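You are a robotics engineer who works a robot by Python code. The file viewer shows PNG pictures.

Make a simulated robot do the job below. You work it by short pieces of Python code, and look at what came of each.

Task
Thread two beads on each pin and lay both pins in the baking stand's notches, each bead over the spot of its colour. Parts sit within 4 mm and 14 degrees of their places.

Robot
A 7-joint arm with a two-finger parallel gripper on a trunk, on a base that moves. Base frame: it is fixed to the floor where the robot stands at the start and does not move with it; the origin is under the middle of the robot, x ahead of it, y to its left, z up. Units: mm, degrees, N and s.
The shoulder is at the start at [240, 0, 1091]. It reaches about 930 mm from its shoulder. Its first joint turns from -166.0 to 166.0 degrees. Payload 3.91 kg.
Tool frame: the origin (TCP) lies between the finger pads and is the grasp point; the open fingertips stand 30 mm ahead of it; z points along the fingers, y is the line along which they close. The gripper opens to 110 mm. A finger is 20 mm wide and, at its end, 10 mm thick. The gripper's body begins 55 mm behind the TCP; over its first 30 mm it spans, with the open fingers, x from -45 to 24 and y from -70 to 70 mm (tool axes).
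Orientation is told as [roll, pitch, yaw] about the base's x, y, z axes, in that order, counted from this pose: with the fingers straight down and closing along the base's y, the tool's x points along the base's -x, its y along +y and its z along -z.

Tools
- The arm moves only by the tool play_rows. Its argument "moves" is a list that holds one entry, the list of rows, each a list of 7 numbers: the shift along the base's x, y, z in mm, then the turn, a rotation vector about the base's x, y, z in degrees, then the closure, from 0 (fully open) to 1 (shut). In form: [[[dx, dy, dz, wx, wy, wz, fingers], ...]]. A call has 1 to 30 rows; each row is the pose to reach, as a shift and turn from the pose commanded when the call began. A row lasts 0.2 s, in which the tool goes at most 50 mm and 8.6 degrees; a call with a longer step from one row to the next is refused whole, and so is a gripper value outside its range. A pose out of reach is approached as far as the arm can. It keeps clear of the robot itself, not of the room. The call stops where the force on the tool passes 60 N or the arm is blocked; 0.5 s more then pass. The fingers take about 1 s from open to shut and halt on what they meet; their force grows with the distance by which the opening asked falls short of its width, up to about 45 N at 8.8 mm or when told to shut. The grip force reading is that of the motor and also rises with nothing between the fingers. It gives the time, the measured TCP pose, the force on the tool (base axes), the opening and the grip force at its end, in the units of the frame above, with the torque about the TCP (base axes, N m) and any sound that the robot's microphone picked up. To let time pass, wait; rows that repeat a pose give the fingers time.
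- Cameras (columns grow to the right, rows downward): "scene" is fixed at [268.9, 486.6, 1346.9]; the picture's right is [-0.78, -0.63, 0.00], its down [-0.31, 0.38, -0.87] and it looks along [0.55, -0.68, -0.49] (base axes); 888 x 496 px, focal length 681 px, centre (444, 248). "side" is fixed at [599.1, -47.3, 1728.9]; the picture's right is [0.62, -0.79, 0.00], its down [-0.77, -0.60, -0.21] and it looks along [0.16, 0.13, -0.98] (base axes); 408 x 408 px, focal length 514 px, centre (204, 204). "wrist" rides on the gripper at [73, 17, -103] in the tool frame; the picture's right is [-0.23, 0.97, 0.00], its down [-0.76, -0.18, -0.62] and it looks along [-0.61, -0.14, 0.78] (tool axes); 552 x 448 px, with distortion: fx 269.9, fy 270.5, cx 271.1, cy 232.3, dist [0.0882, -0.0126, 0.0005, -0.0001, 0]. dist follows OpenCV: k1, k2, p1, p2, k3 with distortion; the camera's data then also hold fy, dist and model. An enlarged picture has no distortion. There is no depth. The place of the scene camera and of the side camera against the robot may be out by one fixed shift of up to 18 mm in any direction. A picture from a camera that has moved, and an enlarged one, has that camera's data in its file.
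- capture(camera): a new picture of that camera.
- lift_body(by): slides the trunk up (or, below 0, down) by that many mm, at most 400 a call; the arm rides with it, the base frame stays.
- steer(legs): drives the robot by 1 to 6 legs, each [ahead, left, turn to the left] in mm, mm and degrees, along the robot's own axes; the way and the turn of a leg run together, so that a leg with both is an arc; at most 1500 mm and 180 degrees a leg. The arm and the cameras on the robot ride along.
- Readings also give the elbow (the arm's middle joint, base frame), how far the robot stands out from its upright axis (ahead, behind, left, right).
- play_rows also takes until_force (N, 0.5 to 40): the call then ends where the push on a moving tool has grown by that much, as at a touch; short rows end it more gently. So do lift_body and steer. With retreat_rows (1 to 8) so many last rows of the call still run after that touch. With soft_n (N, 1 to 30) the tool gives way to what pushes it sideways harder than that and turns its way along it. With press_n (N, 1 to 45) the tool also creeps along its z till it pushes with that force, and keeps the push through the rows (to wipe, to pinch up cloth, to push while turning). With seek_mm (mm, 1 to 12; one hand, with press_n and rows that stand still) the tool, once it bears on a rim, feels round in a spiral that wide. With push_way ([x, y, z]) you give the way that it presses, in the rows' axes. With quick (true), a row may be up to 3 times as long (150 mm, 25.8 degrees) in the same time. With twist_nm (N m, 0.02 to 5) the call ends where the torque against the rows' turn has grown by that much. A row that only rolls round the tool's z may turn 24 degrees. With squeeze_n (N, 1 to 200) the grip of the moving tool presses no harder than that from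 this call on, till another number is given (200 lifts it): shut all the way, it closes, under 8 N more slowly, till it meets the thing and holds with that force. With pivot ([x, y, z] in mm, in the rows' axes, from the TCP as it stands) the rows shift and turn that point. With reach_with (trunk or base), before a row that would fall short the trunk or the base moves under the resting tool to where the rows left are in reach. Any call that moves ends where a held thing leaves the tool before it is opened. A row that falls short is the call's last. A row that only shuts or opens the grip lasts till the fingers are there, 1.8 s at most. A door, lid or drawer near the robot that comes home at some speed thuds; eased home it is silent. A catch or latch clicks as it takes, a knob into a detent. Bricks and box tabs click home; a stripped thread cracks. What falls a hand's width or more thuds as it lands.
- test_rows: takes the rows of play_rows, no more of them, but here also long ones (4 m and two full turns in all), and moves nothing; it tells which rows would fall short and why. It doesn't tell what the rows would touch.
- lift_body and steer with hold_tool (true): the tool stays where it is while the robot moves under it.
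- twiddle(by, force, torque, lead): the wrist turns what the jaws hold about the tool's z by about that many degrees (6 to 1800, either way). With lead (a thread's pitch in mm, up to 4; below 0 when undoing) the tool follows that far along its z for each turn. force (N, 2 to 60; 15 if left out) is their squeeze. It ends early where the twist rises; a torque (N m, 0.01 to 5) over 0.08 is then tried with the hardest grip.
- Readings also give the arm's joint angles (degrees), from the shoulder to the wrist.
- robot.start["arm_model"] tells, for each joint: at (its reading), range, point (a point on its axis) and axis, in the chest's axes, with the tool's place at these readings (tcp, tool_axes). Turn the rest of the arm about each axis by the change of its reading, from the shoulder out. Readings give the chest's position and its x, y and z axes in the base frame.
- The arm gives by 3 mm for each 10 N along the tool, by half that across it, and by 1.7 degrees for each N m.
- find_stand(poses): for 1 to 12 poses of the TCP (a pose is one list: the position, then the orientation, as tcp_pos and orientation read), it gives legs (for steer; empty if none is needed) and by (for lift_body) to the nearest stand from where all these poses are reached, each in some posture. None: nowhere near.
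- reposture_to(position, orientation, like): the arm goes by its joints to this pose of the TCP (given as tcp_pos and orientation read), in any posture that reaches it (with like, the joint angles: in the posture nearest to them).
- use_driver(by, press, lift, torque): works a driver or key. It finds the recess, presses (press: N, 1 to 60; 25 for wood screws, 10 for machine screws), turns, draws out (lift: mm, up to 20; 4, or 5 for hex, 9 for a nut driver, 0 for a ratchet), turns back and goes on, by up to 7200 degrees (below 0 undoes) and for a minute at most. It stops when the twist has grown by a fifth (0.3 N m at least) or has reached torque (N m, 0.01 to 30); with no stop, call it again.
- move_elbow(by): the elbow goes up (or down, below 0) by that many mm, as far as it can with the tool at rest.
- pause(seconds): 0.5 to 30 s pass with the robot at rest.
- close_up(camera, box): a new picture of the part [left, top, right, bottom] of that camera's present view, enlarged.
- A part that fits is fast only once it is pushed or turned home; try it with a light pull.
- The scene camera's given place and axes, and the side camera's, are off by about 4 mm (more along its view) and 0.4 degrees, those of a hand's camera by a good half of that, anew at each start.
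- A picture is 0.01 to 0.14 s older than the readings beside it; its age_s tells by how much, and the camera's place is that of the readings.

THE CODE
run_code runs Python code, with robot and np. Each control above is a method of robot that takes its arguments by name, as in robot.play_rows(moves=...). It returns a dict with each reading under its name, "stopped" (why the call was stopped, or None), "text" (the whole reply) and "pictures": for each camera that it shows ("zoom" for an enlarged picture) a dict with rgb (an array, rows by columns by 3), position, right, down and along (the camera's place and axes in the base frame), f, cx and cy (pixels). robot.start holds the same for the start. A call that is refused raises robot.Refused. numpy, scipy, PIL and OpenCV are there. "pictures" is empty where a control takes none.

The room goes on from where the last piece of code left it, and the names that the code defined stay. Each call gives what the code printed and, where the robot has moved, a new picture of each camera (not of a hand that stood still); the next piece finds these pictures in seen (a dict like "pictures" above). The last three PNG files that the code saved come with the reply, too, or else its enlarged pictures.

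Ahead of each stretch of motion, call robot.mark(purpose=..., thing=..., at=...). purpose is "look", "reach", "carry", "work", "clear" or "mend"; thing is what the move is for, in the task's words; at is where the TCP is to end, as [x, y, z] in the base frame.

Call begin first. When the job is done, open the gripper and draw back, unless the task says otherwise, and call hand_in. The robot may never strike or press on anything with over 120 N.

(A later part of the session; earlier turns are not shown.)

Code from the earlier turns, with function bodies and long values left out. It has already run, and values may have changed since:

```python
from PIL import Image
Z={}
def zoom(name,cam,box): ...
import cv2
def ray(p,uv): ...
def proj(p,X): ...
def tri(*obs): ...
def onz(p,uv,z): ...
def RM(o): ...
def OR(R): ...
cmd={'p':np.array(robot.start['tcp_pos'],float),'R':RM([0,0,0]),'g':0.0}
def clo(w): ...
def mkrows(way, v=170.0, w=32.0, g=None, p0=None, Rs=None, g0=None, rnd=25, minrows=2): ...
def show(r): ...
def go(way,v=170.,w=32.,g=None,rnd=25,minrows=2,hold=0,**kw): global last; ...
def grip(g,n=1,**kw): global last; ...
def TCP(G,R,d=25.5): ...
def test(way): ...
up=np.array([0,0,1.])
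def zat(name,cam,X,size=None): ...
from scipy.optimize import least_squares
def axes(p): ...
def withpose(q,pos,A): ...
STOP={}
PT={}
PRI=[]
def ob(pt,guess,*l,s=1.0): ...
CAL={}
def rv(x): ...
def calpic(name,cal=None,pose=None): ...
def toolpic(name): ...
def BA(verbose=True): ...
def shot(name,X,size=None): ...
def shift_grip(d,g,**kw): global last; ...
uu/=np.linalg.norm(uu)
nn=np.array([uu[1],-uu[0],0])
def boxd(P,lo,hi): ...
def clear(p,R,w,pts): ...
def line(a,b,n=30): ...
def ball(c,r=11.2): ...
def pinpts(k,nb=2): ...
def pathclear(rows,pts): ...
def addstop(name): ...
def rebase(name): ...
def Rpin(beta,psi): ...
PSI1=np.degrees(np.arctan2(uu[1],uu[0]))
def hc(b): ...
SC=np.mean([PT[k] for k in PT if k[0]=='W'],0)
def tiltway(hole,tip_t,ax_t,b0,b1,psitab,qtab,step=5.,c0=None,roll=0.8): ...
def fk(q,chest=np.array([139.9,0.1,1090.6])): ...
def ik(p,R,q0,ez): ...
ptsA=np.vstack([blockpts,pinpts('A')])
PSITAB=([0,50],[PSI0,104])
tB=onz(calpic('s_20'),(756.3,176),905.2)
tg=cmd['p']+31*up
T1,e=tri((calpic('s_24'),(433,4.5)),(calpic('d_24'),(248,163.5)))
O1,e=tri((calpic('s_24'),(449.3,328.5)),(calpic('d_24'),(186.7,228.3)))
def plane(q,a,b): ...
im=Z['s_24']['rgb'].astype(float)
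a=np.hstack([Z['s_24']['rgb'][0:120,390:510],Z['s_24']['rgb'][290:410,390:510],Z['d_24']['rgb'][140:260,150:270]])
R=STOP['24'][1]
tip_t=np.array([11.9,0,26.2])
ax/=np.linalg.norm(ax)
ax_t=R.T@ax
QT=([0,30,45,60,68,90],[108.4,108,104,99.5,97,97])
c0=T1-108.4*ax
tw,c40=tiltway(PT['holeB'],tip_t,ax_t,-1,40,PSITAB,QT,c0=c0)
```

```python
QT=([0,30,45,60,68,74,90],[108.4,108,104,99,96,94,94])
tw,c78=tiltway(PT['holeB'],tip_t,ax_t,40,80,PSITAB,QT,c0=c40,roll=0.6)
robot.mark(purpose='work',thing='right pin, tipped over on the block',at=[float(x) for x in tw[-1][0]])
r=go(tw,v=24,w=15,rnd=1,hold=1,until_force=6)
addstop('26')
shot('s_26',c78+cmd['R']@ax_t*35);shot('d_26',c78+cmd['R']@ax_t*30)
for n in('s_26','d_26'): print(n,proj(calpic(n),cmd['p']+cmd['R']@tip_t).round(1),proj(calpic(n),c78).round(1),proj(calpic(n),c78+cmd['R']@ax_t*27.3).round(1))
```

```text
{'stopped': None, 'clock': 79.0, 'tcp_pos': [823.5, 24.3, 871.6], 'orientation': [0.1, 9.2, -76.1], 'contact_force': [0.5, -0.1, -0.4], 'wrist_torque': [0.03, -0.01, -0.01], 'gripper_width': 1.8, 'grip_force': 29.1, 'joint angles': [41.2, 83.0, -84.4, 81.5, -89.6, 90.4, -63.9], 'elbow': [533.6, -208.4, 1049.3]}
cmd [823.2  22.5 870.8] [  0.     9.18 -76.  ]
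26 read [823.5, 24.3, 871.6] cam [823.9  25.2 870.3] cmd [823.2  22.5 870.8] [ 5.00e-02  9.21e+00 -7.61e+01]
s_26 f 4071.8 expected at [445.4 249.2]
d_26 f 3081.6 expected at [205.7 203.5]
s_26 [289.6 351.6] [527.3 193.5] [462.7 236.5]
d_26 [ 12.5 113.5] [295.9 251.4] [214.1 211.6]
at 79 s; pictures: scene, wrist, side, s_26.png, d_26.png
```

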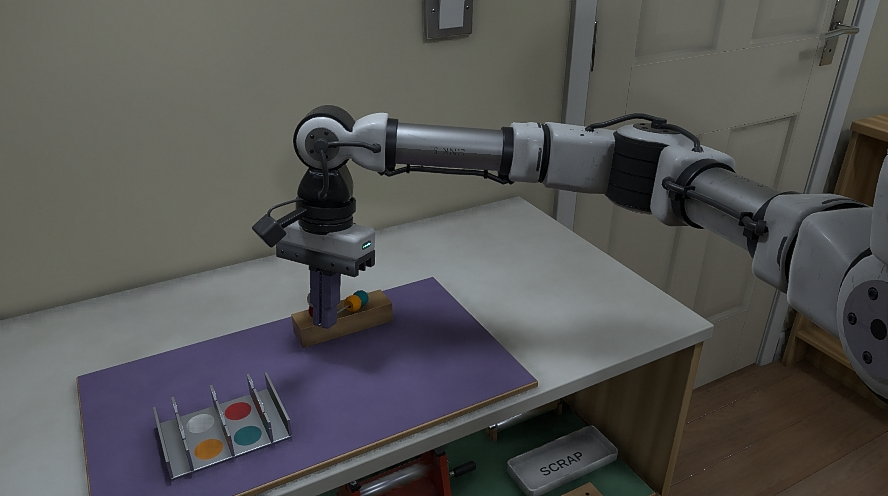

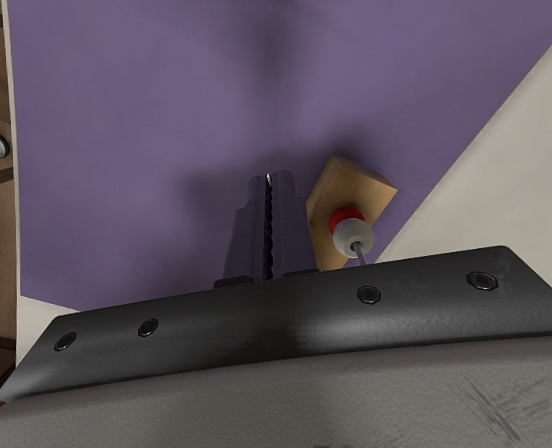

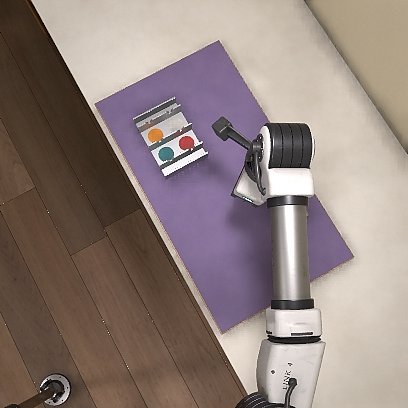

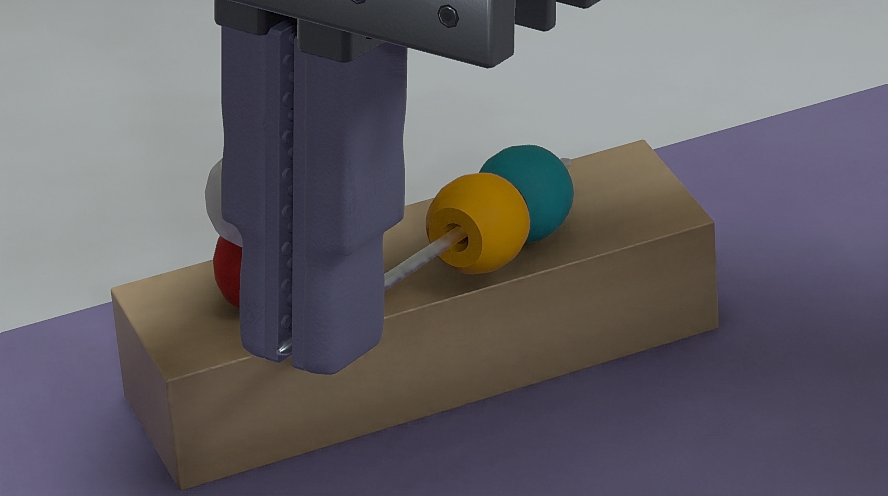

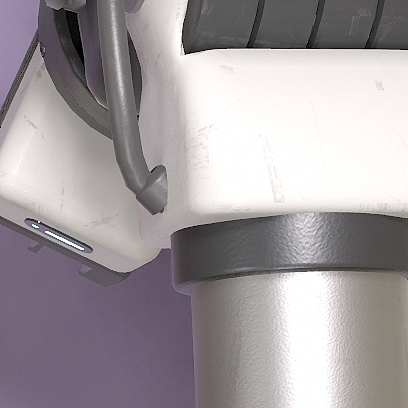

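```python
lean=np.degrees(np.arctan2(ax_t[2],ax_t[0]))
G=cmd['p']+cmd['R']@[0,0,26.2]
R=Rpin(92-lean,104);tg=TCP(G+6*up,R,26.2)
robot.mark(purpose='carry',thing='pin with teal and orange beads',at=[float(x) for x in tg])
r=go([(tg,R)],v=30,w=18,hold=1)
addstop('27');p,R=STOP['27']
shot('s_27',p+R@(tip_t-60*ax_t))
for q_ in (0,66.7,75.8,94,110,116): print(q_,proj(calpic('s_27'),p+R@(tip_t-q_*ax_t)).round(1))
```

```text
{'stopped': None, 'clock': 80.5, 'tcp_pos': [821.5, 28.7, 877.3], 'orientation': [0.3, -3.2, -76.2], 'contact_force': [-0.9, -0.7, -0.3], 'wrist_torque': [0.05, -0.01, -0.01], 'gripper_width': 1.8, 'grip_force': 28.9, 'joint angles': [38.5, 87.5, -88.5, 84.9, -95.3, 92.7, -57.6], 'elbow': [541.2, -195.6, 1075.9]}
cmd [821.9  27.8 877.1] [  0.    -2.82 -76.  ]
27 read [821.5, 28.7, 877.3] cam [821.3  29.1 878.5] cmd [821.9  27.8 877.1] [  0.25  -3.08 -76.21]
s_27 f 4071.8 expected at [442.7 244.3]
0 [284.7 398.2]
66.7 [457.7 227.4]
75.8 [479.7 205.7]
94 [522.8 163.1]
110 [559.6 126.8]
116 [573.2 113.4]
at 81 s; pictures: scene, wrist, side, s_27.png
```

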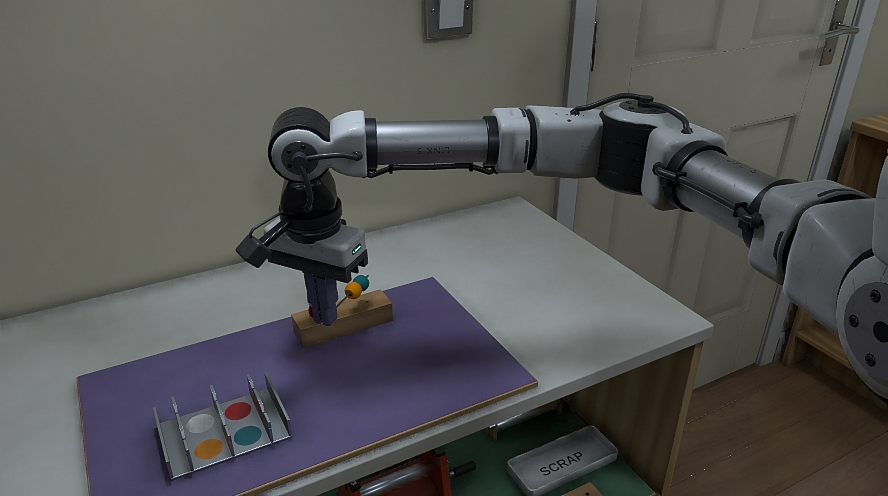

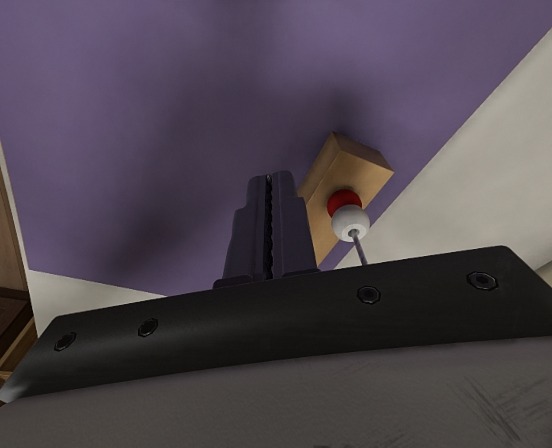

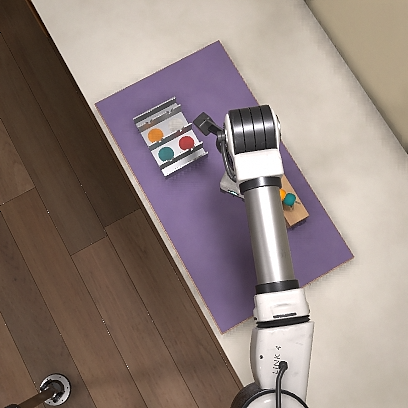

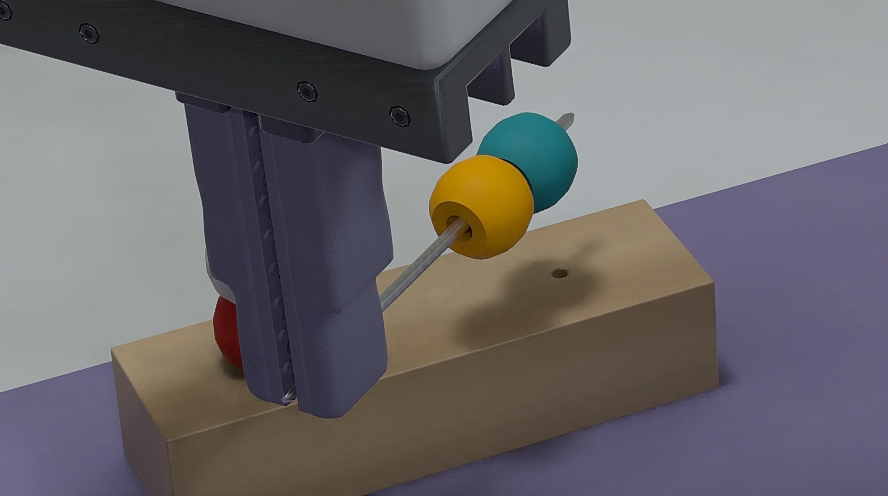

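```python
def standframe():
    global SC,uu,nn,PSI1
    SC=np.mean([PT[k] for k in PT if k[0]=='W'],0)
    SC[2]=np.mean([PT['W'+k][2] for k in('1f','1n','Mf','Mn','3f','3n')])-8.5
    uu=PT['WLf']+PT['WLn']-PT['WRf']-PT['WRn'];uu[2]=0;uu/=np.linalg.norm(uu);nn=np.array([uu[1],-uu[0],0])
    PSI1=np.degrees(np.arctan2(uu[1],uu[0]));print('stand',SC.round(1),round(PSI1,2))
standframe()
def S(u,n,h): return SC+u*uu+n*nn+h*up
def inS(X): return np.array([(X-SC)@uu,(X-SC)@nn,(X-SC)[2]]).round(1)
def pinpose(q,u,n,h,beta):
    R=Rpin(beta-np.degrees(np.arctan2(ax_t[2],ax_t[0])),PSI1);return S(u,n,h)-R@(tip_t-q*ax_t),R
tg=pinpose(85.5,0,-22,24,90);m=pinpose(85.5,-25,-22,38,92)
way=[m,tg];print(pathclear(mkrows(way,v=100),ptsA))
robot.mark(purpose='carry',thing='pin with teal and orange beads',at=[float(x) for x in tg[0]])
r=go(way,v=100,rnd=12,hold=2)
addstop('28');p,R=STOP['28']
shot('s_28',S(15,-22,12));shot('w_28',S(45,-5,5),2.5);shot('d_28',S(0,-10,10))
for q_ in (0,76,95,116): print(q_,proj(calpic('s_28'),p+R@(tip_t-q_*ax_t)).round(1),inS(p+R@(tip_t-q_*ax_t)))
for k in('WLf','WLn','W1f','W1n','WMn'): print(k,proj(calpic('w_28'),PT[k]).round(1))
```

```text
stand [813.5 193.2 814.8] 67.47
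{'body': (28.4, 0), 'fing': (29.2, 0), 'cam': (123.0, 0)}
{'stopped': None, 'clock': 84.0, 'tcp_pos': [823.5, 271.9, 866.6], 'orientation': [0.3, -1.2, -112.4], 'contact_force': [0.0, 0.2, -0.4], 'wrist_torque': [0.03, 0.0, 0.01], 'gripper_width': 1.8, 'grip_force': 29.3, 'joint angles': [7.1, 86.8, -88.2, 64.9, -94.2, 91.4, -9.8], 'elbow': [602.4, -10.4, 1071.6]}
cmd [821.5 270.  865.2] [   0.     -0.82 -112.53]
28 read [823.5, 271.9, 866.6] cam [823.8 273.2 866.2] cmd [821.5 270.  865.2] [   0.31   -1.18 -112.41]
s_28 f 4071.8 expected at [446.1 247.7]
w_28 f 686.2 expected at [278.  224.5]
d_28 f 3081.6 expected at [202.7 205.4]
0 [-21.7 336.1] [ 88.3 -20.8  25.2]
76 [440.9 183.1] [ 12.3 -20.7  25.7]
95 [550.3 146.9] [ -6.7 -20.6  25.8]
116 [668.4 107.9] [-27.7 -20.6  25.9]
WLf [477.  120.3]
WLn [116.8 194.7]
W1f [482.5 203.5]
W1n [137.9 271.5]
WMn [175.6 374.3]
at 84 s; pictures: scene, wrist, side, s_28.png, w_28.png, d_28.png
```

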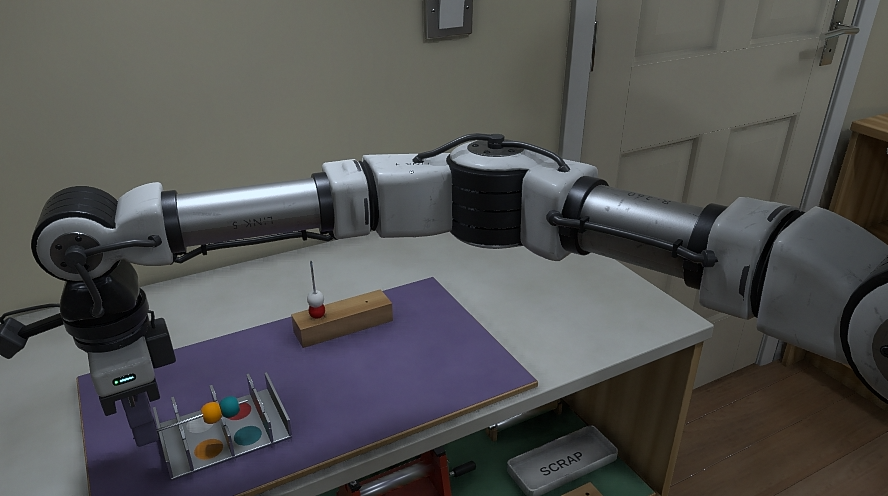

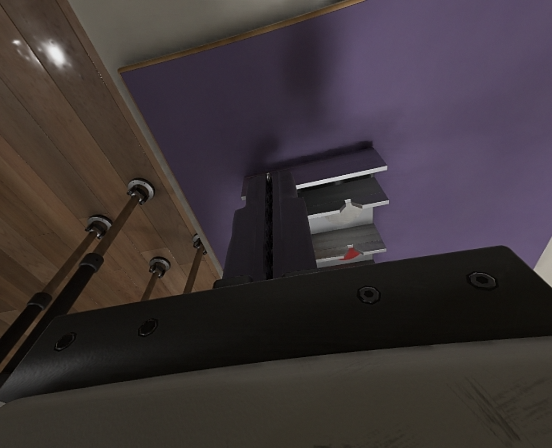

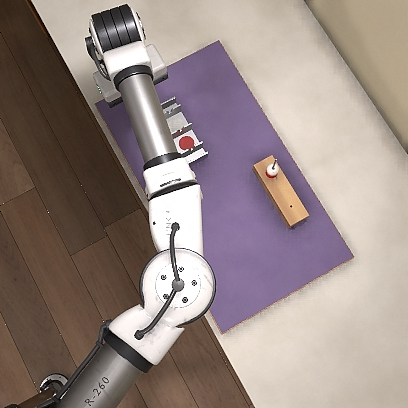

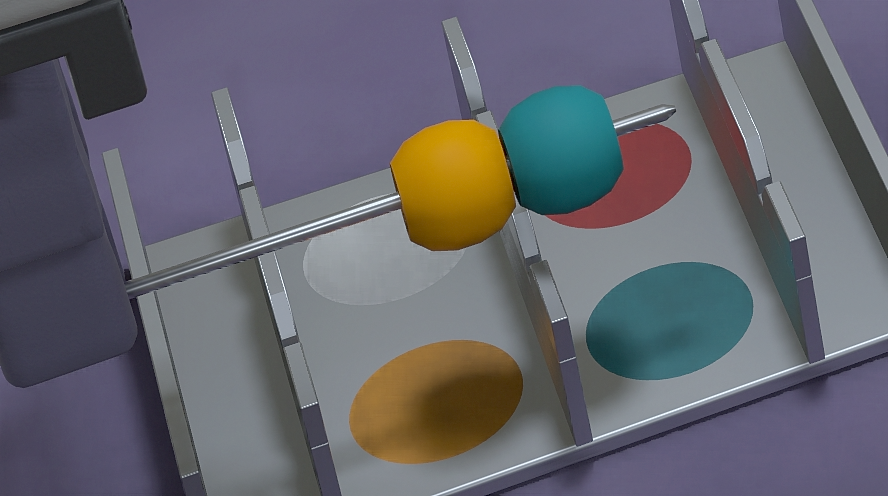

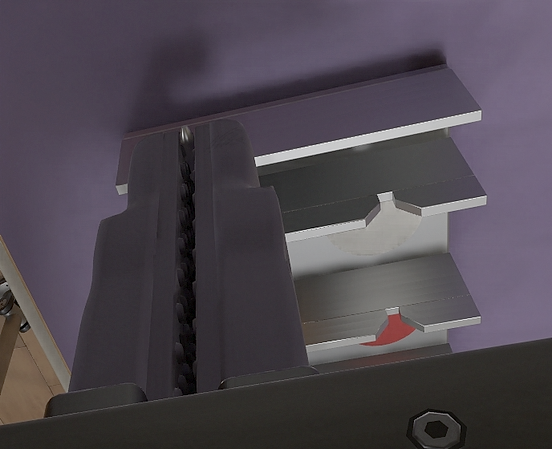

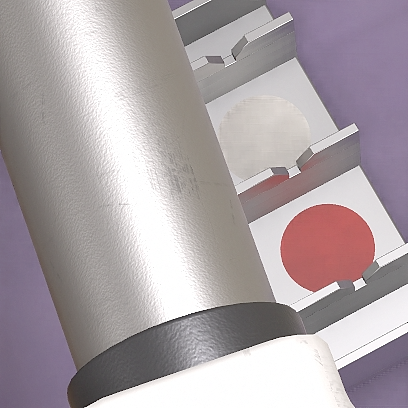

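```python
ob('WLf',0,('w_28',(481,114.7)));ob('WLn',0,('w_28',(116.7,190)));ob('W1f',0,('w_28',(486,200)));ob('WMf',0,('w_28',(480,320)))
for k,uv in(('WLf',(110.5,151)),('W1f',(220,90)),('WMf',(449.5,19.5)),('WLn',(190,473.5)),('W1n',(309.5,404)),('WMn',(560,319)),('W3n',(796.5,238.5))):
    print(k,(proj(calpic('s_28'),PT[k])-uv).round(1));ob(k,0,('s_28',uv),s=1.5)
PRI.append(lambda P:[(P['W'+k][2]-P['WMf'][2])/0.1 for k in('1f','1n','Mn','3f','3n')]+[(P['W'+k][2]-P['WLf'][2])/0.1 for k in('Ln','Rf','Rn')])
BA(False);standframe()
for k in PT:
    if k[0]=='W' or k[:4]=='spot': print(k,inS(PT[k]),end='; ')
def onplane(q,uv,p,n):
    o,d=ray(q,uv);return o+d*((p-o)@n)/(d@n)
def blob(name,col):
    hsv=cv2.cvtColor(Z[name]['rgb'],cv2.COLOR_RGB2HSV);return hsv
p,R=CAL['stops']['28'];q=calpic('s_28');print()
for n,uv in(('pin@fing',(135,288.5)),('pin',(395,202.5)),('orange',(454,185)),('teal',(560,149.5)),('junction',(507,166.5)),('end',(675,110))):
    X=onplane(q,uv,p,R[:,1]);print(n,inS(X),(R.T@(X-p)).round(1))
print(inS(p+R@tip_t),inS(p+R@[0,0,30]))
```

```text
WLf [ 0.3 -0.6]
W1f [-0.2  0.7]
WMf [0.2 0.6]
WLn [-0.7 -0.4]
W1n [ 0.6 -1.8]
WMn [-0.6 -1.3]
W3n [-0.6 -0.2]
cost 27.6 big []
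stop 26 [823.6  24.6 871.2] [ 5.00e-02  9.21e+00 -7.61e+01]
stop 27 [821.4  28.8 877.7] [  0.25  -3.08 -76.21]
stop 28 [823.1 271.9 866.4] [   0.29   -1.19 -112.42]
stand [814.  193.4 814.6] 67.43
spot_or [ 21.  -22.  -21.5]; spot_wh [ 21.1  22.  -21.4]; spot_red [-21.   21.9 -21.3]; spot_teal [-21.1 -22.1 -21.4]; WLf [62.6 44.8  2.5]; WLn [ 62.6 -44.9   2.5]; W1f [42.  44.8  8.5]; W1n [ 41.9 -44.6   8.5]; WMf [-0.  44.7  8.5]; WMn [ -0.1 -44.8   8.5]; W3f [-42.   44.8   8.5]; W3n [-42.  -44.8   8.5]; WRf [-62.5  44.7   2.5]; WRn [-62.5 -44.8   2.5]; 
pin@fing [ 63.5 -21.5  25.2] [-11.9   0.   26.9]
pin [ 20.4 -21.4  25.4] [-55.1   0.   27.6]
orange [ 10.3 -21.3  25. ] [-65.1   0.   28.2]
teal [ -8.1 -21.3  25.2] [-83.6  -0.   28.4]
junction [  1.1 -21.3  25.2] [-74.3   0.   28.1]
end [-28.7 -21.2  25.6] [-104.1    0.    28.4]
[ 87.4 -21.5  25.4] [ 75.4 -21.5  21.8]
at 84 s; pictures: none, as the robot has not moved
```

```python
rebase('28')
ax_t=np.array([116.,0,26.35-28.4]);ax_t/=np.linalg.norm(ax_t);tip_t=np.array([11.9,0,26.35])
tg=pinpose(86.2,0,-22,13.8,89)
robot.mark(purpose='carry',thing='pin with teal and orange beads',at=[float(x) for x in tg[0]])
r=go([tg],v=15,hold=1,until_force=4)
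def look(n):
    addstop(n);p,R=STOP[n]
    shot('s_'+n,S(5,ROW,8),5);shot('w_'+n,S(45,ROW/4,5),2.5)
    for q_ in (58,116): print(q_,proj(calpic('s_'+n),p+R@(tip_t-q_*ax_t)).round(1),inS(p+R@(tip_t-q_*ax_t)))
    for k in('WLf','WLn','W1f','W1n'): print(k,proj(calpic('w_'+n),PT[k]).round(1),end=' ')
ROW=-22
look('29')
```

```text
{'stopped': None, 'clock': 85.6, 'tcp_pos': [820.0, 270.9, 856.8], 'orientation': [-0.3, 0.3, -112.8], 'contact_force': [1.0, 1.6, -0.4], 'wrist_torque': [0.01, 0.0, 0.0], 'gripper_width': 1.8, 'grip_force': 28.9, 'joint angles': [8.4, 85.6, -88.1, 66.4, -94.4, 89.6, -9.1], 'elbow': [598.9, -17.4, 1065.6]}
cmd [822.2 270.4 856.2] [ 0.0000e+00 -1.0000e-02 -1.1257e+02]
29 read [820.0, 270.9, 856.8] cam [820.5 270.2 857. ] cmd [822.2 270.4 856.2] [  -0.29    0.31 -112.86]
s_29 f 3399.2 expected at [444.7 246.1]
w_29 f 686.8 expected at [280.1 224.6]
58 [328.2 269. ] [ 27.8 -24.3  14.7]
116 [605.5 183.1] [-30.1 -24.6  13.3]
WLf [500. 117.] WLn [114.3 196.2] W1f [505.3 207.2] W1n [137.3 276. ]
at 86 s; pictures: scene, wrist, side, s_29.png, w_29.png
```

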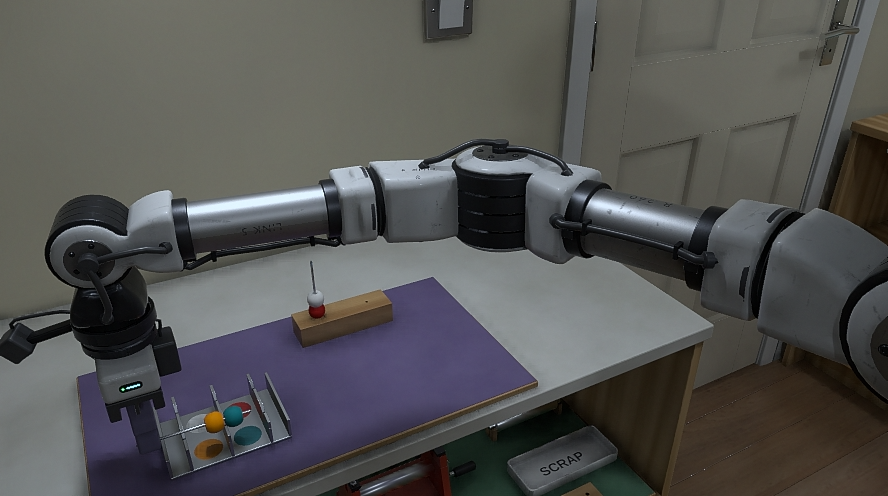

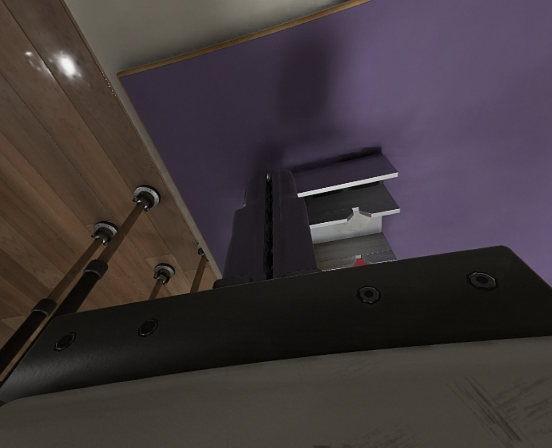

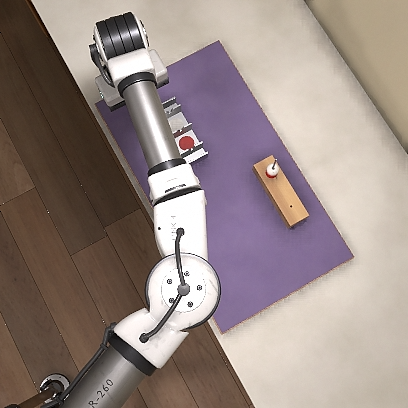

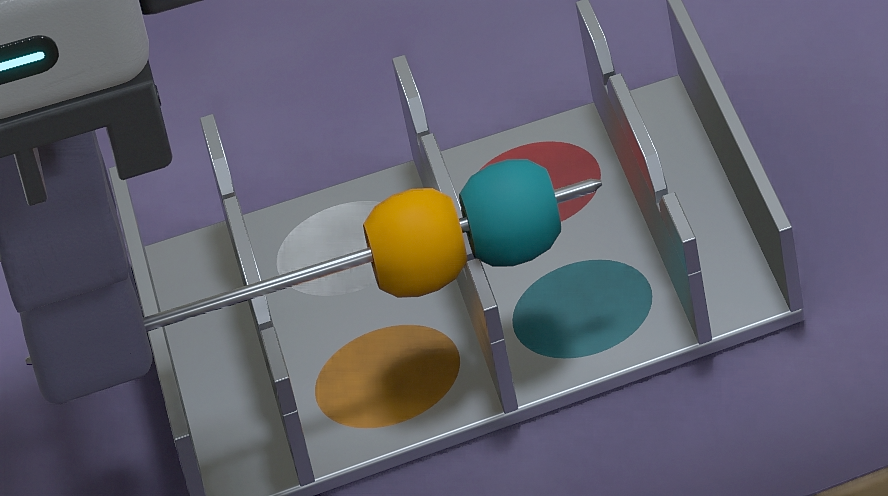

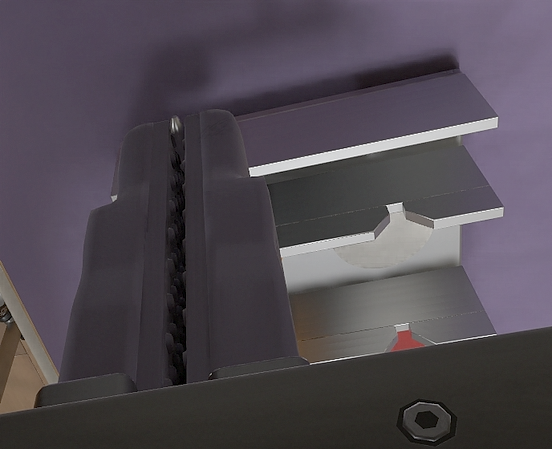

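```python
def fixstop(n,l):
    p0,R0_=STOP[n]
    def f(x):
        pose=(p0+x[:3],rv(x[3:])@R0_)
        return np.concatenate([x[:3]/0.6,x[3:]/0.06]+[(proj(calpic(pic,pose=pose),PT[k])-uv)/0.8 for pic,k,uv in l])
    s=least_squares(f,np.zeros(6));CAL['stops'][n]=(p0+s.x[:3],rv(s.x[3:])@R0_);print('fix',s.x.round(2),round(s.cost,1))
    return CAL['stops'][n]
def pinmeas(n,l):
    p,R=CAL['stops'][n];q=calpic('s_'+n)
    for k,uv in l:
        X=onplane(q,uv,p,R[:,1]);print(k,inS(X),(R.T@(X-p)).round(1))
    print('tip',inS(p+R@tip_t),'fingertip',inS(p+R@[-10,0,30]),inS(p+R@[10,0,30]))
fixstop('29',[('w_29','WLf',(497.5,122)),('w_29','W1f',(503,212.5)),('w_29','WLn',(112,200))])
pinmeas('29',[('pin@fing',(150,323.5)),('pin',(365,256.5)),('orange',(416,242.5)),('teal',(510.5,212.5)),('end',(601.5,183.5)),('tipseen',(27,362))])
for k in('WMf','W1f','W3n'): print(k,proj(calpic('s_29'),PT[k]).round(1))
```

```text
fix [ 0.91  0.39 -0.57  0.01  0.01  0.03] 2.5
pin@fing [ 63.1 -23.4  15.1] [-11.6  -0.   26.5]
pin [ 20.3 -23.6  14.2] [-54.4  -0.   27.2]
orange [  9.9 -23.7  13.5] [-64.8   0.   27.9]
teal [ -9.9 -23.8  13.2] [-84.6  -0.   28. ]
end [-29.4 -23.9  13. ] [-104.1   -0.    28.2]
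tipseen [ 86.6 -23.3  15.6] [12.  -0.  26.2]
tip [ 86.5 -23.3  15.4] fingertip [ 64.7 -23.4  11.7] [ 84.7 -23.4  11.8]
WMf [398.9  57.2]
W1f [207.  116.1]
W3n [688.2 239.9]
at 86 s; pictures: none, as the robot has not moved
```

```python
rebase('29')
tg=cmd['p']-39.5*uu+0.3*nn-1.0*up
robot.mark(purpose='work',thing='beads spaced along the pin by the stand\'s walls',at=[float(x) for x in tg])
r=go([(tg,cmd['R'])],v=20,hold=1,until_force=4)
look('30')
```

```text
{'stopped': None, 'clock': 88.5, 'tcp_pos': [806.6, 232.5, 854.5], 'orientation': [-0.3, 0.3, -112.8], 'contact_force': [0.4, 0.9, 0.1], 'wrist_torque': [-0.03, -0.04, 0.0], 'gripper_width': 1.8, 'grip_force': 29.0, 'joint angles': [15.5, 84.7, -87.9, 75.5, -95.4, 90.5, -7.2], 'elbow': [596.3, -61.4, 1059.8]}
cmd [806.2 234.5 855.3] [  -0.3     0.32 -112.83]
30 read [806.6, 232.5, 854.5] cam [806.4 234.7 855.5] cmd [806.2 234.5 855.3] [  -0.3     0.36 -112.79]
s_30 f 3399.2 expected at [444.7 246.1]
w_30 f 685.5 expected at [278.4 219.8]
58 [519.  207.6] [-11.9 -22.5  12.6]
116 [783.1 125.9] [-69.9 -22.7  11.2]
WLf [529.9  66. ] WLn [ 75.5 176.1] W1f [535.8 183.3] W1n [105.7 277.3]
at 88 s; pictures: scene, wrist, side, s_30.png, w_30.png
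```

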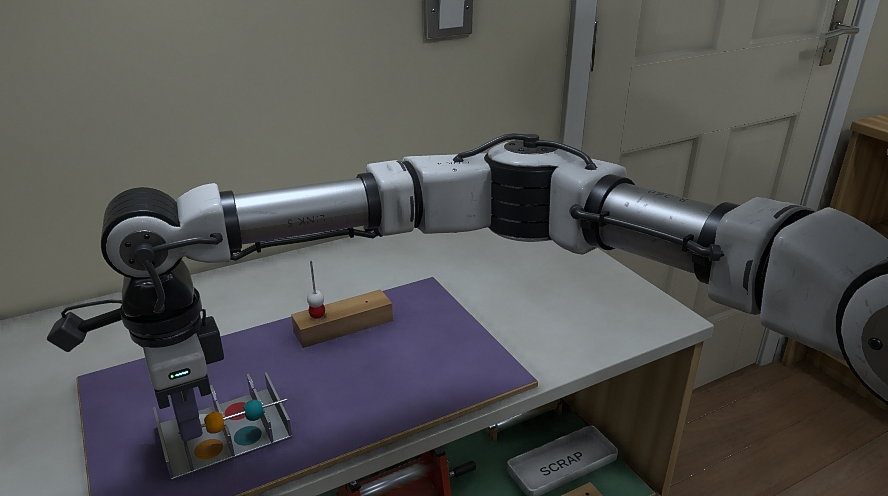

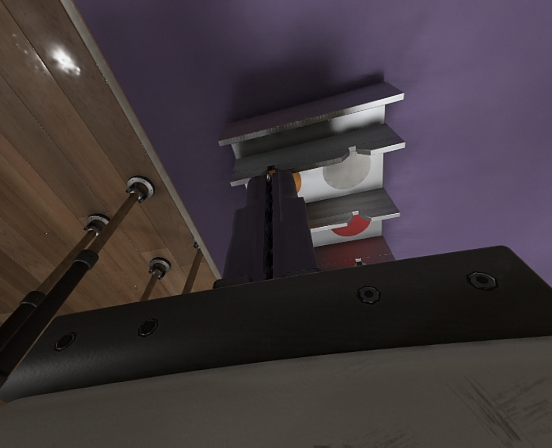

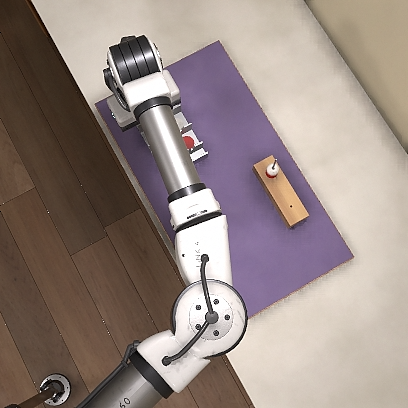

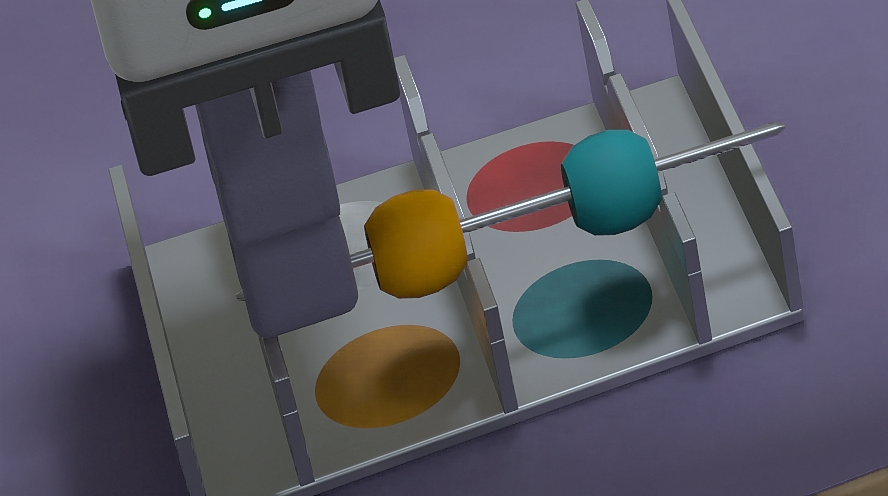

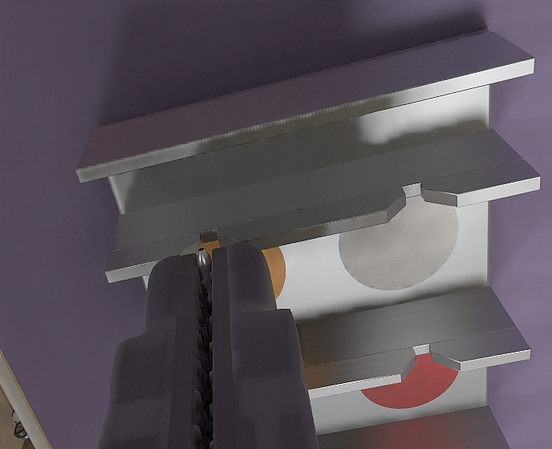

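```python
fixstop('30',[('w_30','WLf',(534.5,65)),('w_30','W1f',(540.5,183)),('w_30','WLn',(78,176)),('w_30','W1n',(107.5,277))])
pinmeas('30',[('pin@fing',(360,258.5)),('pin',(520,208.5)),('orange',(416.5,243.5)),('teal',(611.5,182)),('end',(783.5,127)),('tipseen',(236,297))])
```

```text
fix [-0.62  0.12 -0.5   0.    0.01  0.  ] 1.4
pin@fing [ 21.3 -23.   13.5] [-12.7   0.   26.2]
pin [-12.  -23.1  12.9] [-46.    0.   26.6]
orange [  9.8 -23.   12.6] [-24.2   0.   27. ]
teal [-31.6 -23.2  11.9] [-65.6   0.   27.5]
end [-69.8 -23.3  11.5] [-103.9   -0.    27.7]
tipseen [ 46.2 -22.9  14.1] [12.2 -0.  25.7]
tip [ 45.9 -22.9  13.5] fingertip [ 24.  -23.    9.7] [ 44.  -22.9   9.8]
at 88 s; pictures: none, as the robot has not moved
```

```python
rebase('30')
tip_t=np.array([12.1,0,26.1])
tg=pinpose(58,-0.2,-22.3,7.9,83)
a=cmd['p']+9*uu+0.6*up
robot.mark(purpose='carry',thing='pin into the near notches',at=[float(x) for x in tg[0]])
r=go([(a,cmd['R']),tg],v=14,w=7,rnd=2,hold=1,until_force=4)
look('31')
```

```text
{'stopped': None, 'clock': 90.8, 'tcp_pos': [809.8, 242.0, 855.1], 'orientation': [0.0, 6.0, -112.5], 'contact_force': [-0.2, -0.1, -1.1], 'wrist_torque': [0.02, 0.01, 0.01], 'gripper_width': 1.8, 'grip_force': 28.7, 'joint angles': [17.4, 83.4, -86.7, 77.8, -96.4, 86.0, -7.4], 'elbow': [592.9, -74.2, 1052.7]}
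cmd [809.7 241.3 854.2] [   0.      5.99 -112.57]
31 read [809.8, 242.0, 855.1] cam [810.1 242.5 854.6] cmd [809.7 241.3 854.2] [-1.0000e-02  6.0100e+00 -1.1247e+02]
s_31 f 3399.2 expected at [444.7 246.1]
w_31 f 686.8 expected at [278.  222.6]
58 [462.1 241.3] [  0.7 -22.4   8.6]
116 [730.  177.4] [-56.8 -22.3   1.5]
WLf [517.1  86.3] WLn [ 91.3 182. ] W1f [526.3 193.4] W1n [116.6 277. ]
at 91 s; pictures: scene, wrist, side, s_31.png, w_31.png
```

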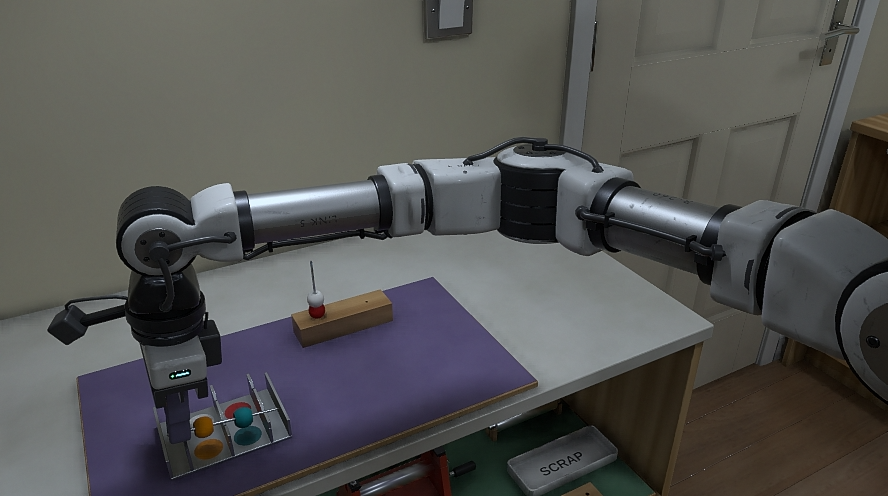

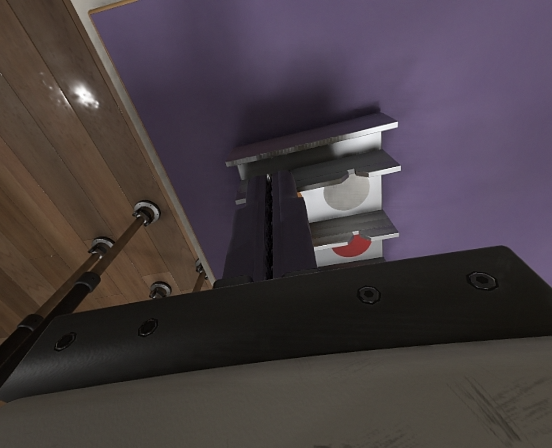

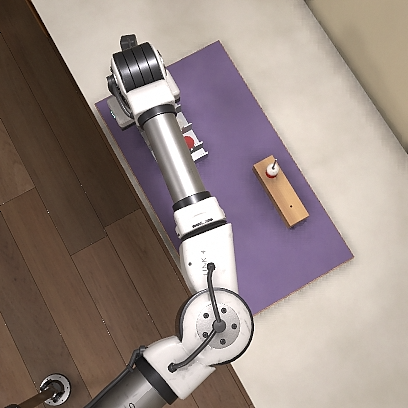

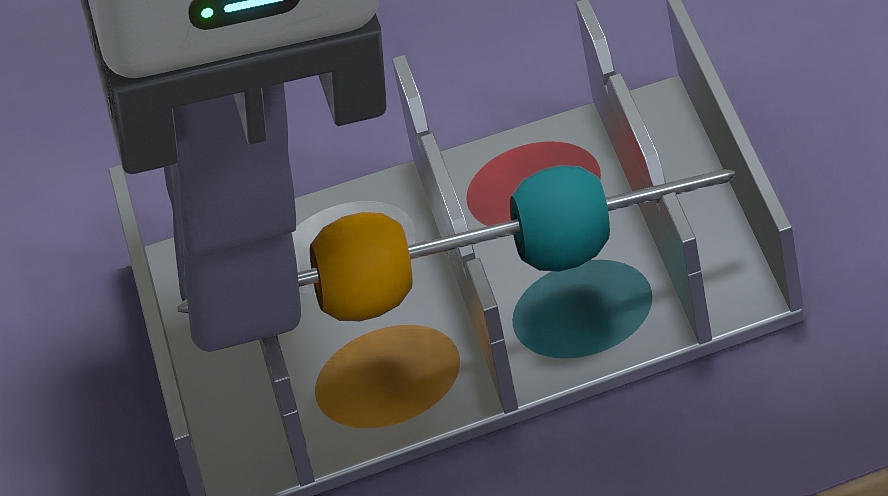

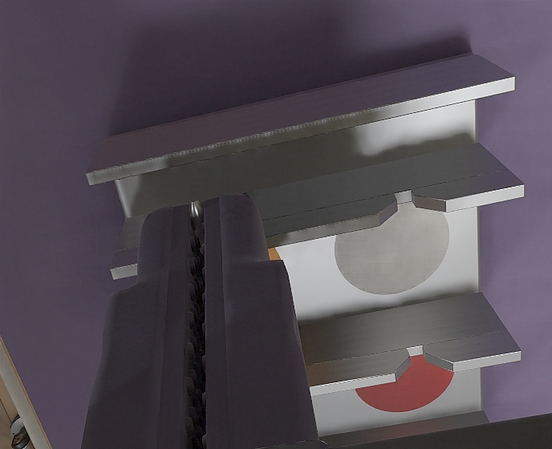

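```python
fixstop('31',[('w_31','WLf',(515,83.5)),('w_31','W1f',(524.5,191)),('w_31','WLn',(88.5,179)),('w_31','W1n',(112,274))])
pinmeas('31',[('pin@fing',(307,278.5)),('pin',(462,239.5)),('orange',(361.5,266)),('teal',(560.5,218)),('end',(734.5,174.5)),('tipseen',(178,309))])
```

```text
fix [ 0.16 -0.93 -0.15  0.    0.01  0.03] 3.6
pin@fing [ 32.2 -21.9  12. ] [-13.5   0.   26.9]
pin [  0.6 -21.9   8.7] [-45.2   0.   27. ]
orange [ 21.3 -21.9  10.5] [-24.4   0.   27.3]
teal [-20.  -21.8   5.6] [-66.    0.   27.9]
end [-58.  -21.7   1.4] [-104.2   -0.    28. ]
tipseen [ 57.4 -22.   15.2] [11.9  0.  26.4]
tip [ 57.5 -22.   15.5] fingertip [ 35.9 -22.    9.3] [ 55.8 -22.   11.4]
at 91 s; pictures: none, as the robot has not moved
```

```python
rebase('31')
robot.mark(purpose='clear',thing='pin in the near notches',at=[float(x) for x in cmd['p']])
grip(clo(13))
shot('s_32',S(5,ROW,8),5);shot('w_32',S(45,ROW/4,5),2.5);shot('s_32a',PT['holeA']+45*up)
for u in (58,21,-21,-58): print(u,proj(calpic('s_32'),S(u,ROW,0)).round(1))
```

```text
{'stopped': None, 'clock': 91.6, 'tcp_pos': [809.6, 242.2, 855.0], 'orientation': [-0.1, 5.9, -112.5], 'contact_force': [-0.2, -0.3, 0.0], 'wrist_torque': [-0.01, 0.0, 0.01], 'gripper_width': 12.9, 'grip_force': 0.1, 'joint angles': [17.4, 83.4, -86.6, 77.8, -96.4, 86.0, -7.4], 'elbow': [592.9, -74.2, 1052.7]}
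s_32 f 3399.2 expected at [444.7 246.1]
w_32 f 686.8 expected at [279.  220.6]
s_32a f 4071.8 expected at [442.4 245.9]
58 [189.2 363.8]
21 [371.4 302.5]
-21 [569. 236.]
-58 [735.5 179.9]
at 92 s; pictures: scene, wrist, side, s_32.png, w_32.png, s_32a.png
```

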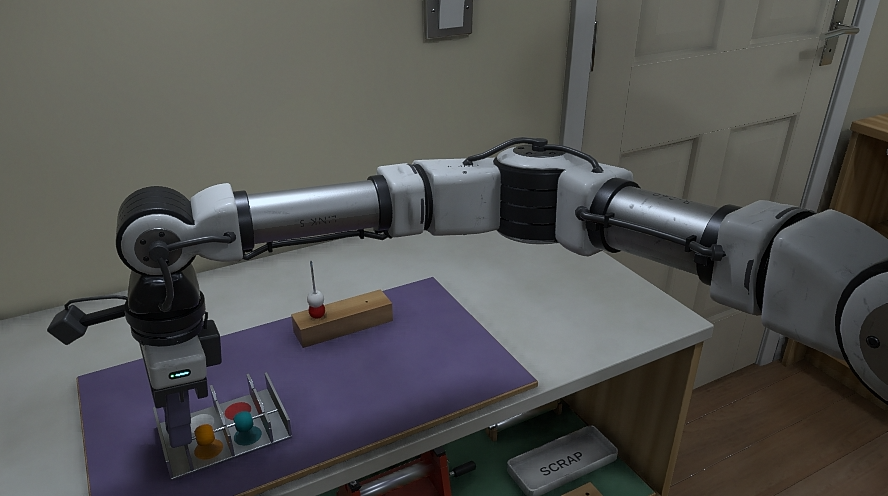

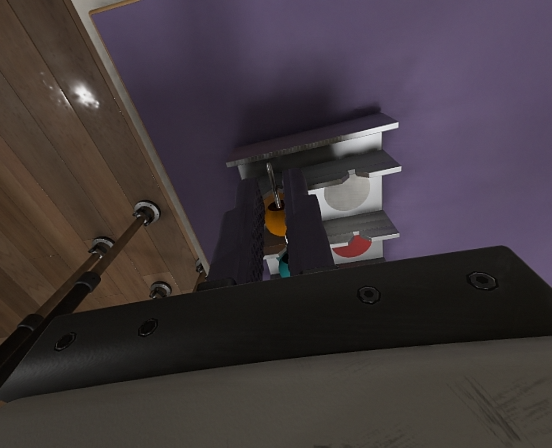

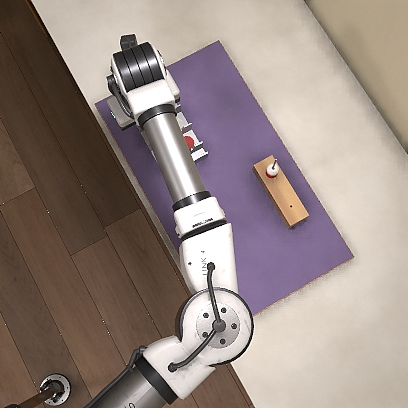

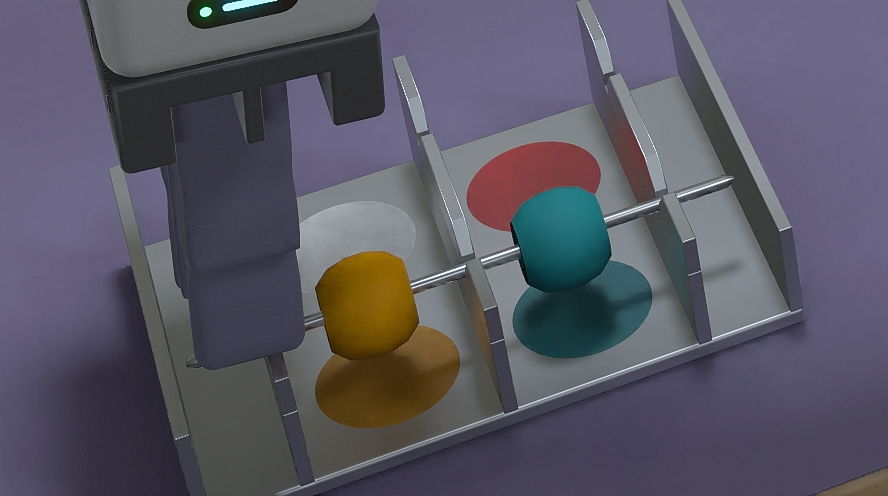

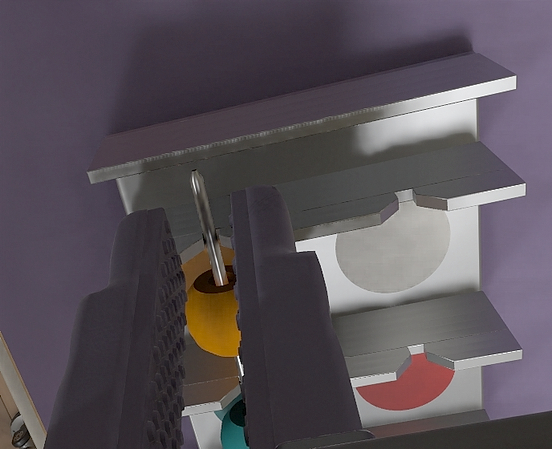

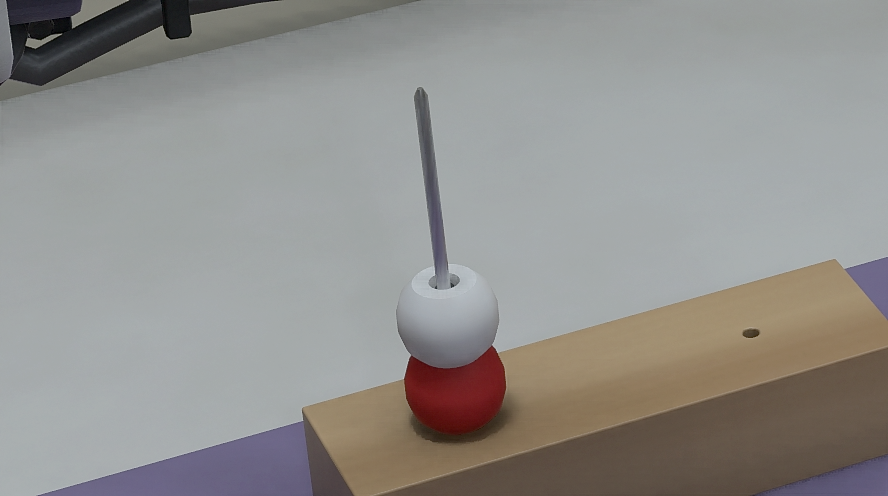

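```python
tA=onz(calpic('s_32a'),(420.3,88),PT['tipA0'][2]);print(tA,tA-PT['holeA'])
Rg=Rpin(0,PSI1);Gg=tA+(PT['holeA']-tA)*12/86.
G0=cmd['p']+cmd['R']@[0,0,26]
way=[(cmd['p']+35*up,cmd['R'])]
for t,s,z in((0.35,0.45,925),(0.62,0.8,935),(0.88,1,925),(1,1,Gg[2]+8),(1,1,Gg[2])):
    R=Rpin(84*(1-t),PSI1);G=G0+(Gg-G0)*s;G[2]=z;way.append((TCP(G,R,26.2),R))
rows=mkrows(way,v=120,w=32,rnd=12,g=clo(20));c=pathclear(rows,ptsA);print(len(rows),c)
assert min(v[0] for v in c.values())>7
txt=robot.test_rows(moves=[rows])['text'];print(txt);assert 'every row' in txt
robot.mark(purpose='reach',thing='left pin',at=[float(x) for x in way[-1][0]])
r=go(way,v=120,w=32,rnd=12,g=clo(20),hold=2)
addstop('33')
shot('w_33',tA-22*up,3);shot('s_33',tA-35*up);shot('d_33',tA-30*up)
for n in('w_33','s_33','d_33'): print(n,proj(calpic(n),tA).round(1))
```

```text
[868.    4.6 905.5] [-1.80137154  2.25180379 86.22476023]
19 {'body': (26.4, 18), 'fing': (7.5, 16), 'cam': (128.0, 18)}
every row is in reach
{'stopped': None, 'clock': 96.0, 'tcp_pos': [855.8, -21.1, 893.7], 'orientation': [12.8, 89.8, -100.0], 'contact_force': [0.3, -0.1, 0.5], 'wrist_torque': [0.01, 0.0, 0.04], 'gripper_width': 18.7, 'grip_force': 0.1, 'joint angles': [53.2, 43.0, -53.8, 76.8, -61.4, 67.3, -75.9], 'elbow': [420.1, -193.3, 843.5]}
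cmd [858.2 -19.9 893.5] [112.57  90.     0.  ]
33 read [855.8, -21.1, 893.7] cam [856.7 -18.6 893.4] cmd [858.2 -19.9 893.5] [ 32.28  89.77 -80.52]
w_33 f 818.4 expected at [277.6 223.5]
s_33 f 4071.8 expected at [443.4 246.7]
d_33 f 3081.6 expected at [202.9 204.4]
w_33 [256.6 118.5]
s_33 [426.2 105.9]
d_33 [217.7 177.1]
at 96 s; pictures: scene, wrist, side, w_33.png, s_33.png, d_33.png
```

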